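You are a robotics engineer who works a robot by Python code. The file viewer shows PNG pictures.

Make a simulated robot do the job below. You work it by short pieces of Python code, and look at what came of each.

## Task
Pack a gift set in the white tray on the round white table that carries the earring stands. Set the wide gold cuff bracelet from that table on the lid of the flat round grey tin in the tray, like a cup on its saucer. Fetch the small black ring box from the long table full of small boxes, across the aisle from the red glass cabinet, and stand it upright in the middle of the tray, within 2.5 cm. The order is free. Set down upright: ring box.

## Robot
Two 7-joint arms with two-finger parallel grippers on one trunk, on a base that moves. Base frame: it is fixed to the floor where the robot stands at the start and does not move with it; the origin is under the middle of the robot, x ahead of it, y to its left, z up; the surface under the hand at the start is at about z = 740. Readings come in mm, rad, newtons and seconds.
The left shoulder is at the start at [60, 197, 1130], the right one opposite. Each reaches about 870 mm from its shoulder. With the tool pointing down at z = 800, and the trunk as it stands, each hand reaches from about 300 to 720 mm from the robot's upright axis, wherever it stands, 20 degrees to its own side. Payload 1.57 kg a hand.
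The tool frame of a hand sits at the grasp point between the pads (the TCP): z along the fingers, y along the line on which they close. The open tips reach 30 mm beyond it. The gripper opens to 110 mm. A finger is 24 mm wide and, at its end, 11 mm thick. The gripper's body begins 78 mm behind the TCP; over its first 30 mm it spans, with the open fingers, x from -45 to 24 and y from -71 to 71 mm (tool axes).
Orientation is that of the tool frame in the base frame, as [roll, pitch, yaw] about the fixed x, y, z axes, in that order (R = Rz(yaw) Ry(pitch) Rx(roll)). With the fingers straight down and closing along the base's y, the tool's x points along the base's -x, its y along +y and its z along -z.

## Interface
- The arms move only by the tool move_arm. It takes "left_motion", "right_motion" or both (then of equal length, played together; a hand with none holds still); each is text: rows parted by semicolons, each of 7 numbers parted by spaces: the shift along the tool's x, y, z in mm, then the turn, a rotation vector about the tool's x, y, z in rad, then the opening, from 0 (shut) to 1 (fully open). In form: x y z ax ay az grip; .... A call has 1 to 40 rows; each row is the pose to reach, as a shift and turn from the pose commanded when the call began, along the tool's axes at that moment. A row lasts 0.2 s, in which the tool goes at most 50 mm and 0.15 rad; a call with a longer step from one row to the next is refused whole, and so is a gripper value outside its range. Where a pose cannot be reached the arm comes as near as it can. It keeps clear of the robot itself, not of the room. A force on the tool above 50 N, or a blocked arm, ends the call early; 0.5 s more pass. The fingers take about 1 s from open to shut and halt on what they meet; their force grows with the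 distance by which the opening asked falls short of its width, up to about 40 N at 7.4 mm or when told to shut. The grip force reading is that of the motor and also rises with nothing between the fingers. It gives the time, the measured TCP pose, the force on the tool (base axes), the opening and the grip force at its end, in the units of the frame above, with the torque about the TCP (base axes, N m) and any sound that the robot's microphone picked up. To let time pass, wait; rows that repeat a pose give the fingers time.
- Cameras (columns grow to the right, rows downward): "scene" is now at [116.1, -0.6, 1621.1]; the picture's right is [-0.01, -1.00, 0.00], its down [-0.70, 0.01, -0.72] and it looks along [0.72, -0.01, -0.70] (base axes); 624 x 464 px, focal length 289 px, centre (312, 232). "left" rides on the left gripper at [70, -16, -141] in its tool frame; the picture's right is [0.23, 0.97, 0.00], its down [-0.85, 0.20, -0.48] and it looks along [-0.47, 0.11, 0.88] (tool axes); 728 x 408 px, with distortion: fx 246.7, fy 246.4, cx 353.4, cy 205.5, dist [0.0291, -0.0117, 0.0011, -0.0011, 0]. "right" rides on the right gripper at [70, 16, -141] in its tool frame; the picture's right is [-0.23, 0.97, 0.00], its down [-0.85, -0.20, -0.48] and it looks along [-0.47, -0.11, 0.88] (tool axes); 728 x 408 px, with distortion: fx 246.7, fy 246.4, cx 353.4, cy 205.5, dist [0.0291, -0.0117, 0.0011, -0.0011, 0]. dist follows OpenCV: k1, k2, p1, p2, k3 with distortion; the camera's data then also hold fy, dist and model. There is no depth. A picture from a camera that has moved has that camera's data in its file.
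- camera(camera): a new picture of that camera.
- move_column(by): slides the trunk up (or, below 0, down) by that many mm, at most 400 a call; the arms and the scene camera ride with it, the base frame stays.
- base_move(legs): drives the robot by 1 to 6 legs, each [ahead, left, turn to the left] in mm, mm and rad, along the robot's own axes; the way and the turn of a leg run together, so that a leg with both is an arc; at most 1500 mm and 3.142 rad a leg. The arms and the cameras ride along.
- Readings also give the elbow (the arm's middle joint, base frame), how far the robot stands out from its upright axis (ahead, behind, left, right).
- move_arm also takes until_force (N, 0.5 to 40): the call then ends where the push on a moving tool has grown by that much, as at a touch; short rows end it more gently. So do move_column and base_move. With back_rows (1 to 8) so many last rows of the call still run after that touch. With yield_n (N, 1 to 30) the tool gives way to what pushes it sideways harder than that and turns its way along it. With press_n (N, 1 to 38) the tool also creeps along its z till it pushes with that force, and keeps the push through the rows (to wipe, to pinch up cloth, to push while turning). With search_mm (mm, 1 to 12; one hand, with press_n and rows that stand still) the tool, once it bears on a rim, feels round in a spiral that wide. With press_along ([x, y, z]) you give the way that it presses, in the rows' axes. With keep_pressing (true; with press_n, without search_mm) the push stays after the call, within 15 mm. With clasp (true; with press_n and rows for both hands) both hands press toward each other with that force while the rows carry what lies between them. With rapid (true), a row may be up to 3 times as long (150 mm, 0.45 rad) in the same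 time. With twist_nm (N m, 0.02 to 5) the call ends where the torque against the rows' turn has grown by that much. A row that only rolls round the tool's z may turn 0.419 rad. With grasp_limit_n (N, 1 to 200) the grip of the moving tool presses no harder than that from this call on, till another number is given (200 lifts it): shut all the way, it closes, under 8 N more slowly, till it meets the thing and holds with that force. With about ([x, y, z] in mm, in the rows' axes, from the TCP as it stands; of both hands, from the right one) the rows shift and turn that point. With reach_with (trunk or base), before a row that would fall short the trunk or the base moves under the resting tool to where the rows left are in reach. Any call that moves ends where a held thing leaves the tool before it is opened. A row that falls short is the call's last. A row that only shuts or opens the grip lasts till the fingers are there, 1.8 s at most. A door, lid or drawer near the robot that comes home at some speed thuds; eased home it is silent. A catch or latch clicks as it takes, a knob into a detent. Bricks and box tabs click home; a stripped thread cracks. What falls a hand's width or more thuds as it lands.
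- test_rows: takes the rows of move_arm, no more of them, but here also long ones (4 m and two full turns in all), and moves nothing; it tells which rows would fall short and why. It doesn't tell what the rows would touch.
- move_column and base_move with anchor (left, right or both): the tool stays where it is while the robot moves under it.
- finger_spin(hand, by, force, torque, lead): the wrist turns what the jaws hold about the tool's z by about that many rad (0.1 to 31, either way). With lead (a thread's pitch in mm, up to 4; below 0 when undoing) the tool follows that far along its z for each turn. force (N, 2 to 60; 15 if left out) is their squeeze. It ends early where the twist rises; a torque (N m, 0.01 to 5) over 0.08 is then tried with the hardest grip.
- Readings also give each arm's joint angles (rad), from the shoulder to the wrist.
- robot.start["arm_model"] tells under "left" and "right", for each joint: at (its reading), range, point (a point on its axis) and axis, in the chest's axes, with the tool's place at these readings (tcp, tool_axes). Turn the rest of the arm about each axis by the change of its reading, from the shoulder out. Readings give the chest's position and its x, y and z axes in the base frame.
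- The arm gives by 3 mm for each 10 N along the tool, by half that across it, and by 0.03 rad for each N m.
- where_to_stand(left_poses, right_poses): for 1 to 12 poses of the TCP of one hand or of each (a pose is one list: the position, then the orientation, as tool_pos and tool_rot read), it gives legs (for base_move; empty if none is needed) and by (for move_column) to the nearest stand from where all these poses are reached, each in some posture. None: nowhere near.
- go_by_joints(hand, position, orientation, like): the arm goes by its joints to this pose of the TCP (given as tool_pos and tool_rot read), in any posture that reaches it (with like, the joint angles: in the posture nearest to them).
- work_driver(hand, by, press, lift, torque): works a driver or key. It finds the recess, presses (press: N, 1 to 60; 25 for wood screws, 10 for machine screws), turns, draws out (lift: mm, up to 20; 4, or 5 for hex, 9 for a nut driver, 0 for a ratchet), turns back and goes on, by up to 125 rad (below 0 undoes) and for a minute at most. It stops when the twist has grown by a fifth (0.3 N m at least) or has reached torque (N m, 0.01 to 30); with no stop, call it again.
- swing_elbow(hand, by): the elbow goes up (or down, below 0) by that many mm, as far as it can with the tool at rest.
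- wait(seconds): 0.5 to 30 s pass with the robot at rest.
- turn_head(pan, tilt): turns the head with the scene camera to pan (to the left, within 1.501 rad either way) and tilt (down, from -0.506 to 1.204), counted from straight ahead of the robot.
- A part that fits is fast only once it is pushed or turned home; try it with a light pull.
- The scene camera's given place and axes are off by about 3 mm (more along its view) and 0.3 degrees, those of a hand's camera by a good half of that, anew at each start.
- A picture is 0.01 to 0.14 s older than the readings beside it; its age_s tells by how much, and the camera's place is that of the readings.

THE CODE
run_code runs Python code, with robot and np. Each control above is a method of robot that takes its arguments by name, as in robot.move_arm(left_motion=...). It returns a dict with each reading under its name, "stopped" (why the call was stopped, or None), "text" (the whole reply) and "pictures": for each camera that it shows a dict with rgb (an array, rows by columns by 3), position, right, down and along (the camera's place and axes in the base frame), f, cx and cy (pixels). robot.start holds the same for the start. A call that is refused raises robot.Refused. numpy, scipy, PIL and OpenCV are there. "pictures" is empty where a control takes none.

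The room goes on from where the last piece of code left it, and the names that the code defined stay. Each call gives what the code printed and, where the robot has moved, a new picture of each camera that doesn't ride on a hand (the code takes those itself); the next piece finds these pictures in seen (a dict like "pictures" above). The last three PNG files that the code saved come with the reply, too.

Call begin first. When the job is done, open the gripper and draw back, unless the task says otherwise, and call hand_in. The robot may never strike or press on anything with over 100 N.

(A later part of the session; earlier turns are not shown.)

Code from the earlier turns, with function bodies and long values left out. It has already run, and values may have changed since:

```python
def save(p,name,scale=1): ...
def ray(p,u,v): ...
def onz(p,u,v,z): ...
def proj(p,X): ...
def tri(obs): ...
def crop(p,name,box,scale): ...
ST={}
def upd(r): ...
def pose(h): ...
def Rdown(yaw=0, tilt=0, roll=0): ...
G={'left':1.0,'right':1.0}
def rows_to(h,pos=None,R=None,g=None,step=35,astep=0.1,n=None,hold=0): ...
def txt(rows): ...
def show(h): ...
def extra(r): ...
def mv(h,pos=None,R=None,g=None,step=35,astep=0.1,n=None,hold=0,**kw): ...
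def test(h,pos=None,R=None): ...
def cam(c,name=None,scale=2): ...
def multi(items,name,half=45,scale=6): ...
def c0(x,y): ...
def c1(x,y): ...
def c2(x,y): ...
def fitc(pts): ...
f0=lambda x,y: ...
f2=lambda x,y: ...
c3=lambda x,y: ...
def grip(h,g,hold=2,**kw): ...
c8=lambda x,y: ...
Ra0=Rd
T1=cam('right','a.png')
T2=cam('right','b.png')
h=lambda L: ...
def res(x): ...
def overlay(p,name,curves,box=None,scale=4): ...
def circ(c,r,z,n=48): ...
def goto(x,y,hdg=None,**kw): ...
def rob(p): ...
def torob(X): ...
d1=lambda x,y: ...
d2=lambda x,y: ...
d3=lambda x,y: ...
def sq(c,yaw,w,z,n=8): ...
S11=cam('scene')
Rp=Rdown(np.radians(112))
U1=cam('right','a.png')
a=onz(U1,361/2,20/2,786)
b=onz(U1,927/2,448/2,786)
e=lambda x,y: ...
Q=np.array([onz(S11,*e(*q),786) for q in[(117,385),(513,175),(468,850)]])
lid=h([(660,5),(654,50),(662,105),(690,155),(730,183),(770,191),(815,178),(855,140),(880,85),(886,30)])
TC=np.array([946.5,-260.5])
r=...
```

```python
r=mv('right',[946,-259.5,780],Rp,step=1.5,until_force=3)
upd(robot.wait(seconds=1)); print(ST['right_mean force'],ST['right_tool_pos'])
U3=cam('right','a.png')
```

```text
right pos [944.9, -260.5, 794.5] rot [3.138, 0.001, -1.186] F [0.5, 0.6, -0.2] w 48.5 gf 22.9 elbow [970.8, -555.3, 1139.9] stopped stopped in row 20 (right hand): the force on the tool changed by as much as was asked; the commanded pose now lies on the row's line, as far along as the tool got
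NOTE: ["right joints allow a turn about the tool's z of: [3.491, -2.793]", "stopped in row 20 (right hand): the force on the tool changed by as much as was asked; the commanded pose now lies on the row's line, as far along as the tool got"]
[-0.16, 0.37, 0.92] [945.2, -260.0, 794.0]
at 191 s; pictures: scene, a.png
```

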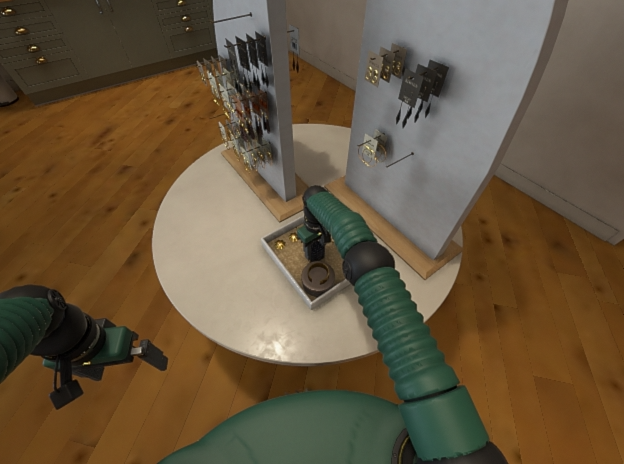

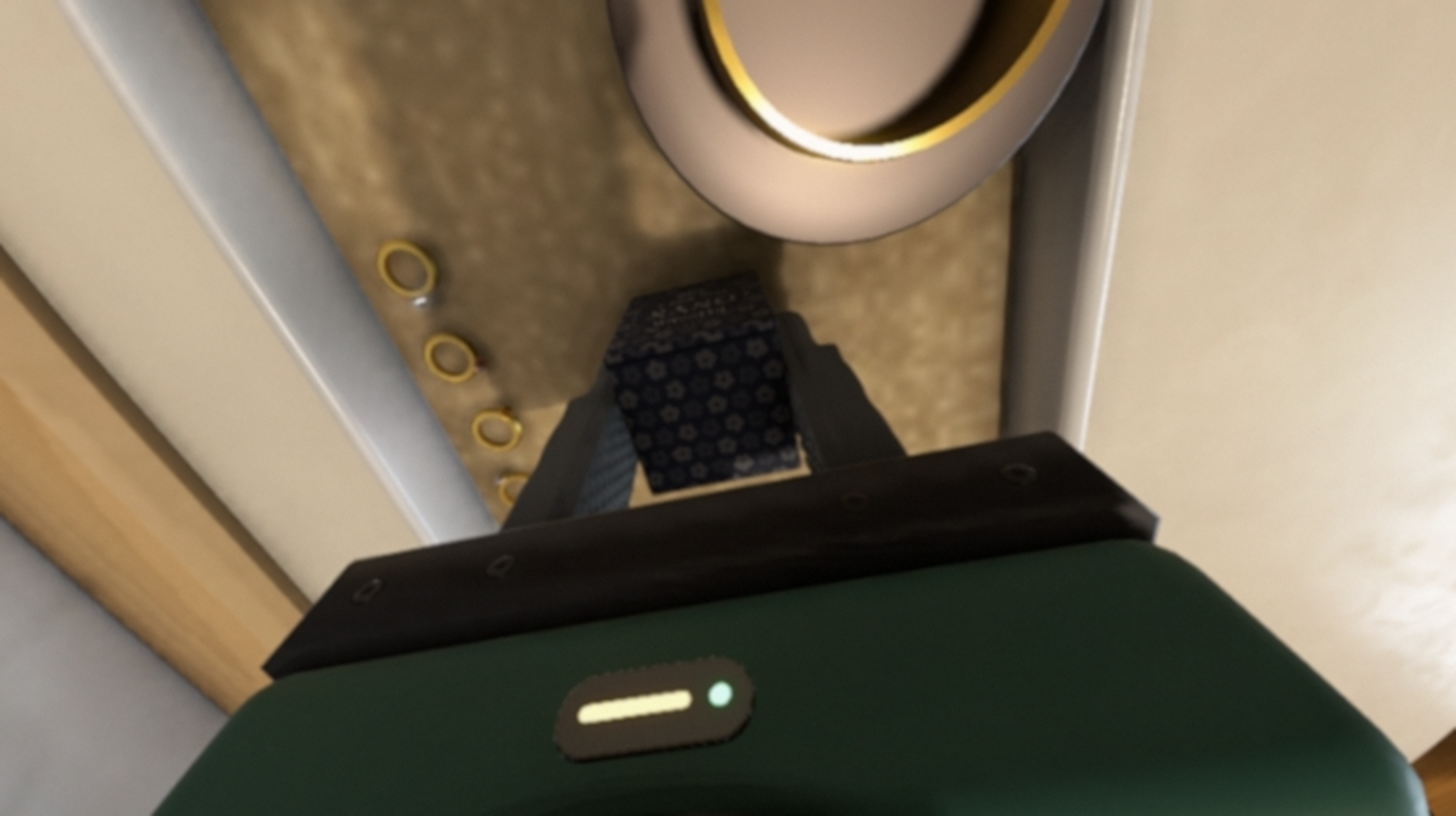

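```python
G['right']=0.7
r=upd(robot.move_arm(right_motion=txt([[0,0,0,0,0,0,g] for g in (0.5,0.58,0.7,0.7)]))); show('right'); extra(r)
p0,R0=pose('right')
r=mv('right',[p0[0],p0[1],870],None,step=8,until_force=4)
U4=cam('right')
r=mv('right',[p0[0],p0[1],950],None,g=1.0,step=20)
U5=cam('right','a.png')
overlay(U4,'b.png',[(sq(TC,np.radians(112),49,808),(0,255,0))],(240,60,480,260),5)
```

```text
right pos [944.7, -260.0, 793.8] rot [3.139, -0.005, -1.188] F [-0.3, 0.8, 0.1] w 77.4 gf 0.0 elbow [973.3, -555.7, 1139.4] stopped None
NOTE: ["right joints allow a turn about the tool's z of: [3.491, -2.793]"]
right pos [945.7, -261.1, 869.3] rot [3.139, -0.003, -1.188] F [-0.2, 0.1, 0.1] w 77.4 gf 0.0 elbow [976.0, -564.1, 1193.4] stopped None
NOTE: ["right joints allow a turn about the tool's z of: [3.491, -2.967]"]
right pos [944.8, -258.9, 950.2] rot [3.139, -0.005, -1.188] F [0.1, 0.0, 0.7] w 110.2 gf 0.0 elbow [974.1, -572.0, 1219.5] stopped None
NOTE: ["right joints allow a turn about the tool's z of: [3.491, -2.793]"]
at 197 s; pictures: scene, a.png, b.png
```

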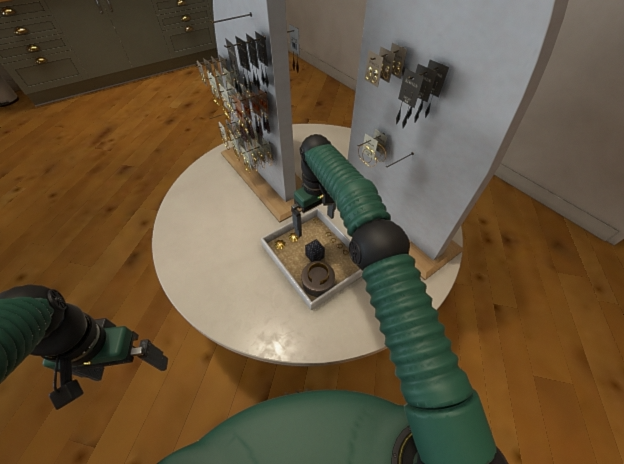

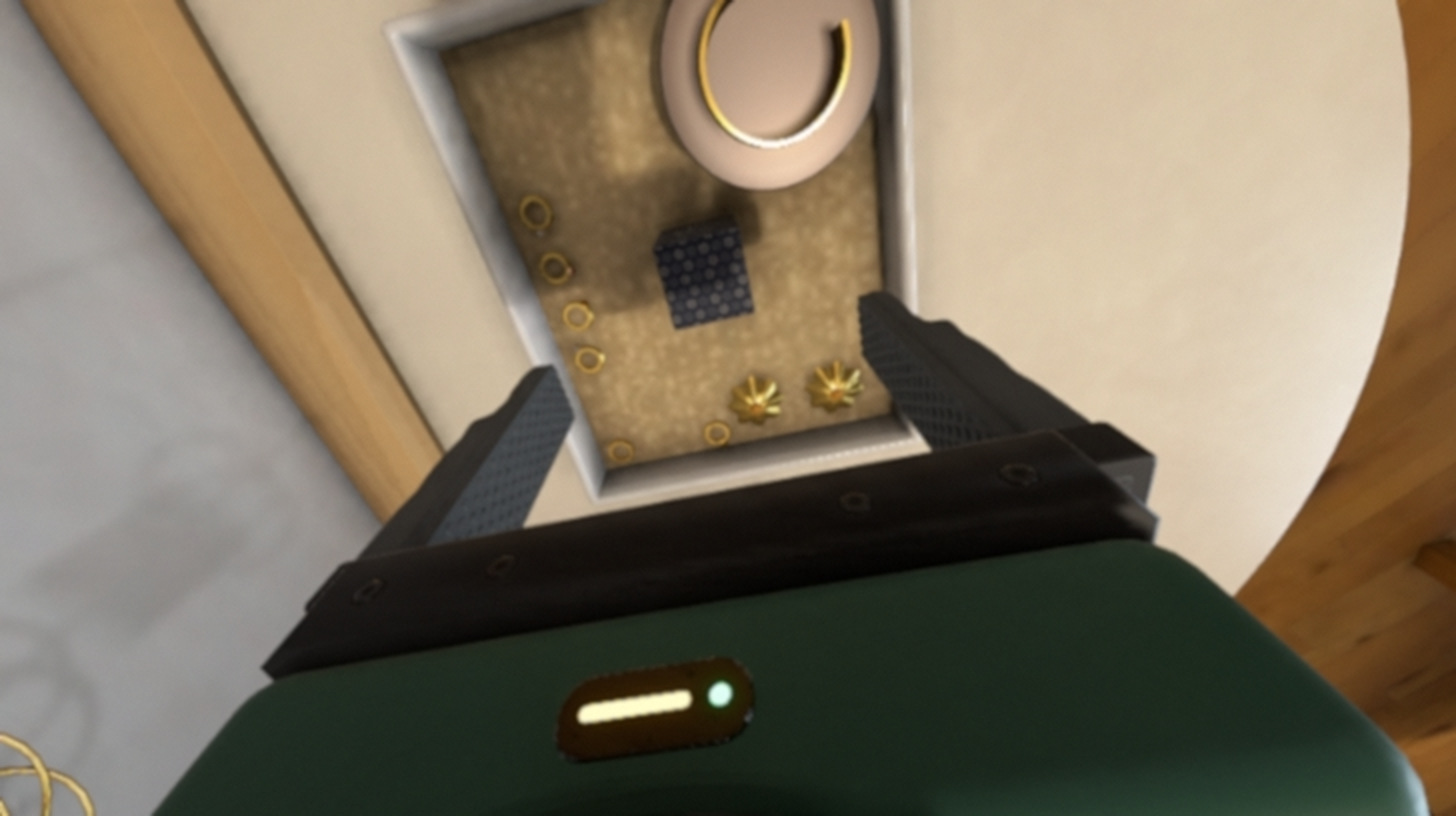

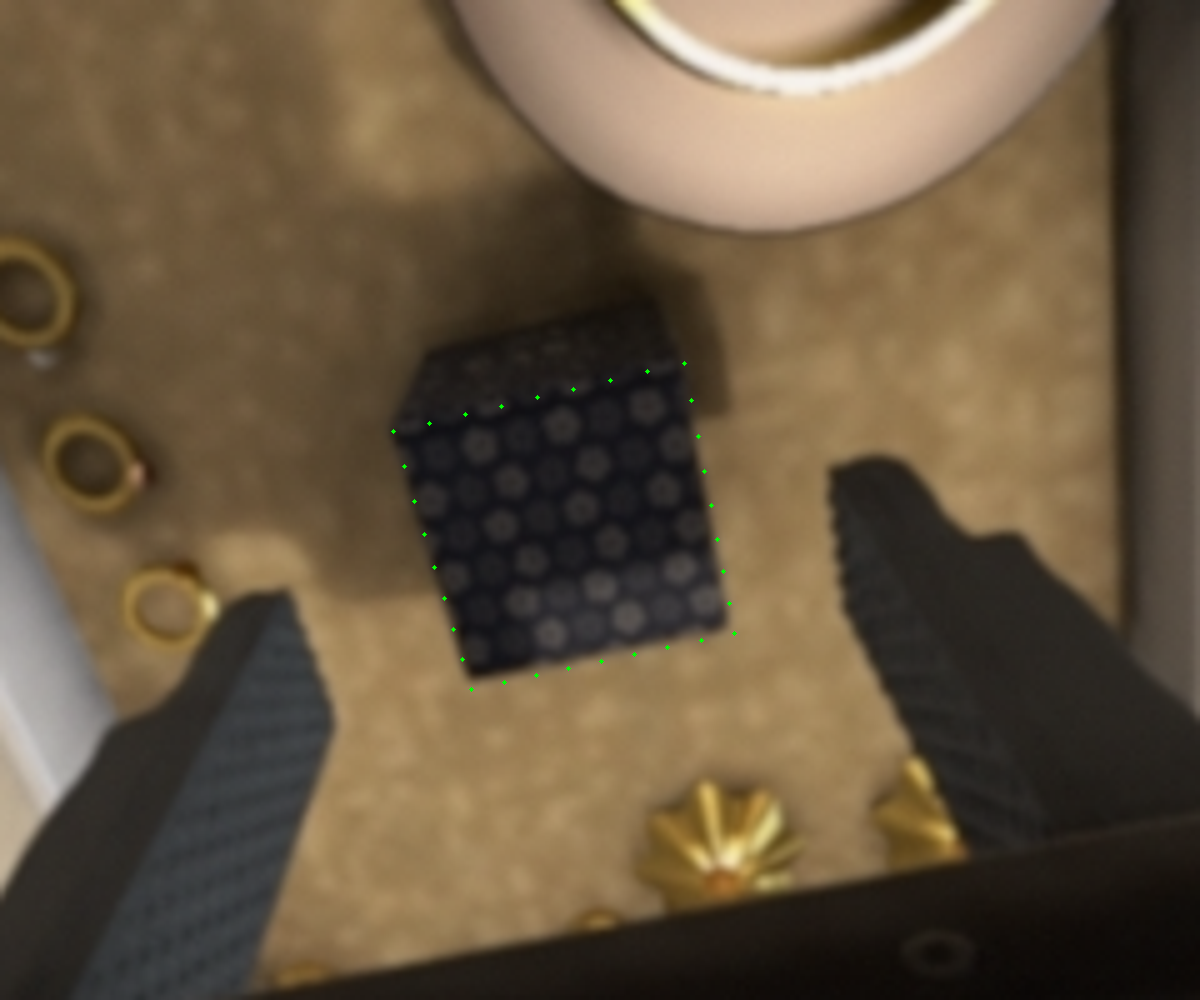

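```python
hd=ST['robot x, y, heading'][2]
mv('right',rob([330,-300,1010]),Rdown(hd),step=30)
upd(robot.wait(seconds=2))
S13=cam('scene')
multi([(S13,[946,-261,780])],'a.png',half=70,scale=7)
Q=np.array([onz(U5,u/2,v/2,786) for u,v in[(385,24),(596,502),(932,450)]]); ctr=(Q[0]+Q[2])/2
bt=np.array([onz(U5,u/2,v/2,807) for u,v in[(654,246),(738,227),(754,313),(675,329)]]).mean(0)
print('tray centre',ctr,'box',bt,'off',np.linalg.norm(ctr[:2]-bt[:2]))
cf=fitc(np.array([onz(U5,u/2,v/2,823) for u,v in[(720,3),(704,50),(710,95),(735,132),(772,146),(812,128),(840,90),(847,40)]]))
tn=fitc(np.array([onz(U5,u/2,v/2,799) for u,v in[(670,5),(661,60),(672,120),(705,168),(765,190),(825,168),(862,120),(879,55)]]))
print('cuff',cf[:2],'tin',tn[:2])
```

```text
right pos [1108.1, -612.4, 1010.6] rot [-3.139, 0.004, -1.658] F [-0.3, 0.4, 0.3] w 110.2 gf 0.1 elbow [996.6, -842.2, 1442.1] stopped None
NOTE: ["right joints allow a turn about the tool's z of: [3.316, -2.618]"]
(np.int64(245), np.int64(183), np.int64(385), np.int64(323))
tray centre [ 940.2 -258.7  786. ] box [ 945.8 -262.8  807. ] off 6.863095256600703
cuff (array([ 930.2, -366.4]), np.float64(31.87187740286086)) tin (array([ 930. , -366.2]), np.float64(52.92096426049746))
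at 203 s; pictures: scene, a.png
```

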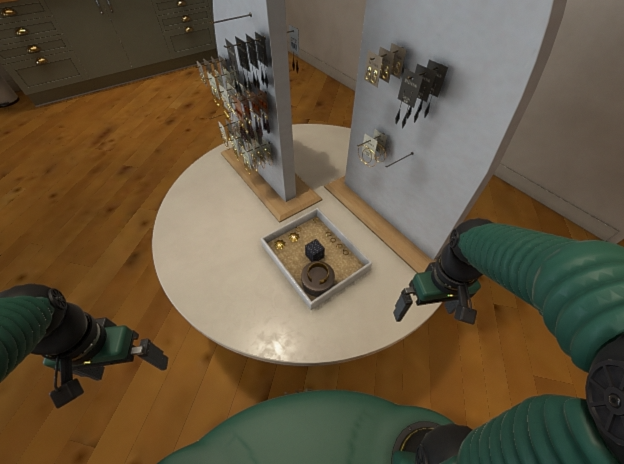

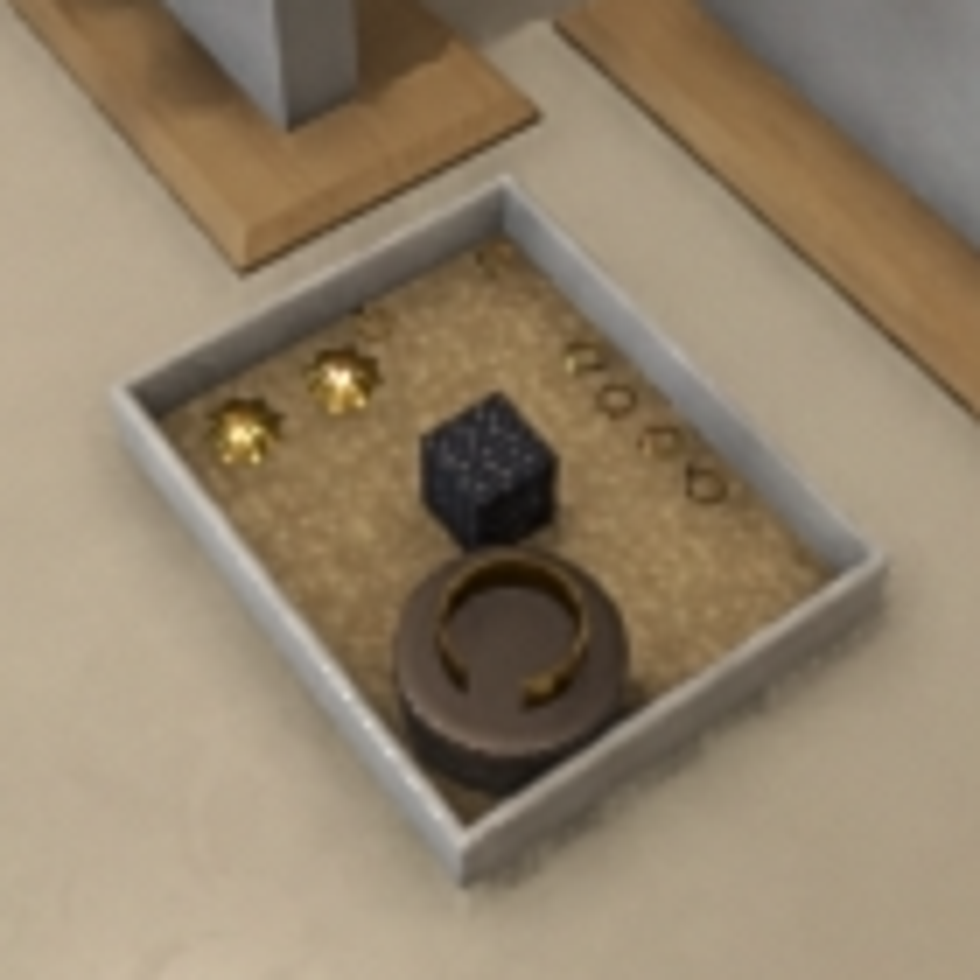

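Request:
hand_in()

```text
Handed in.
```

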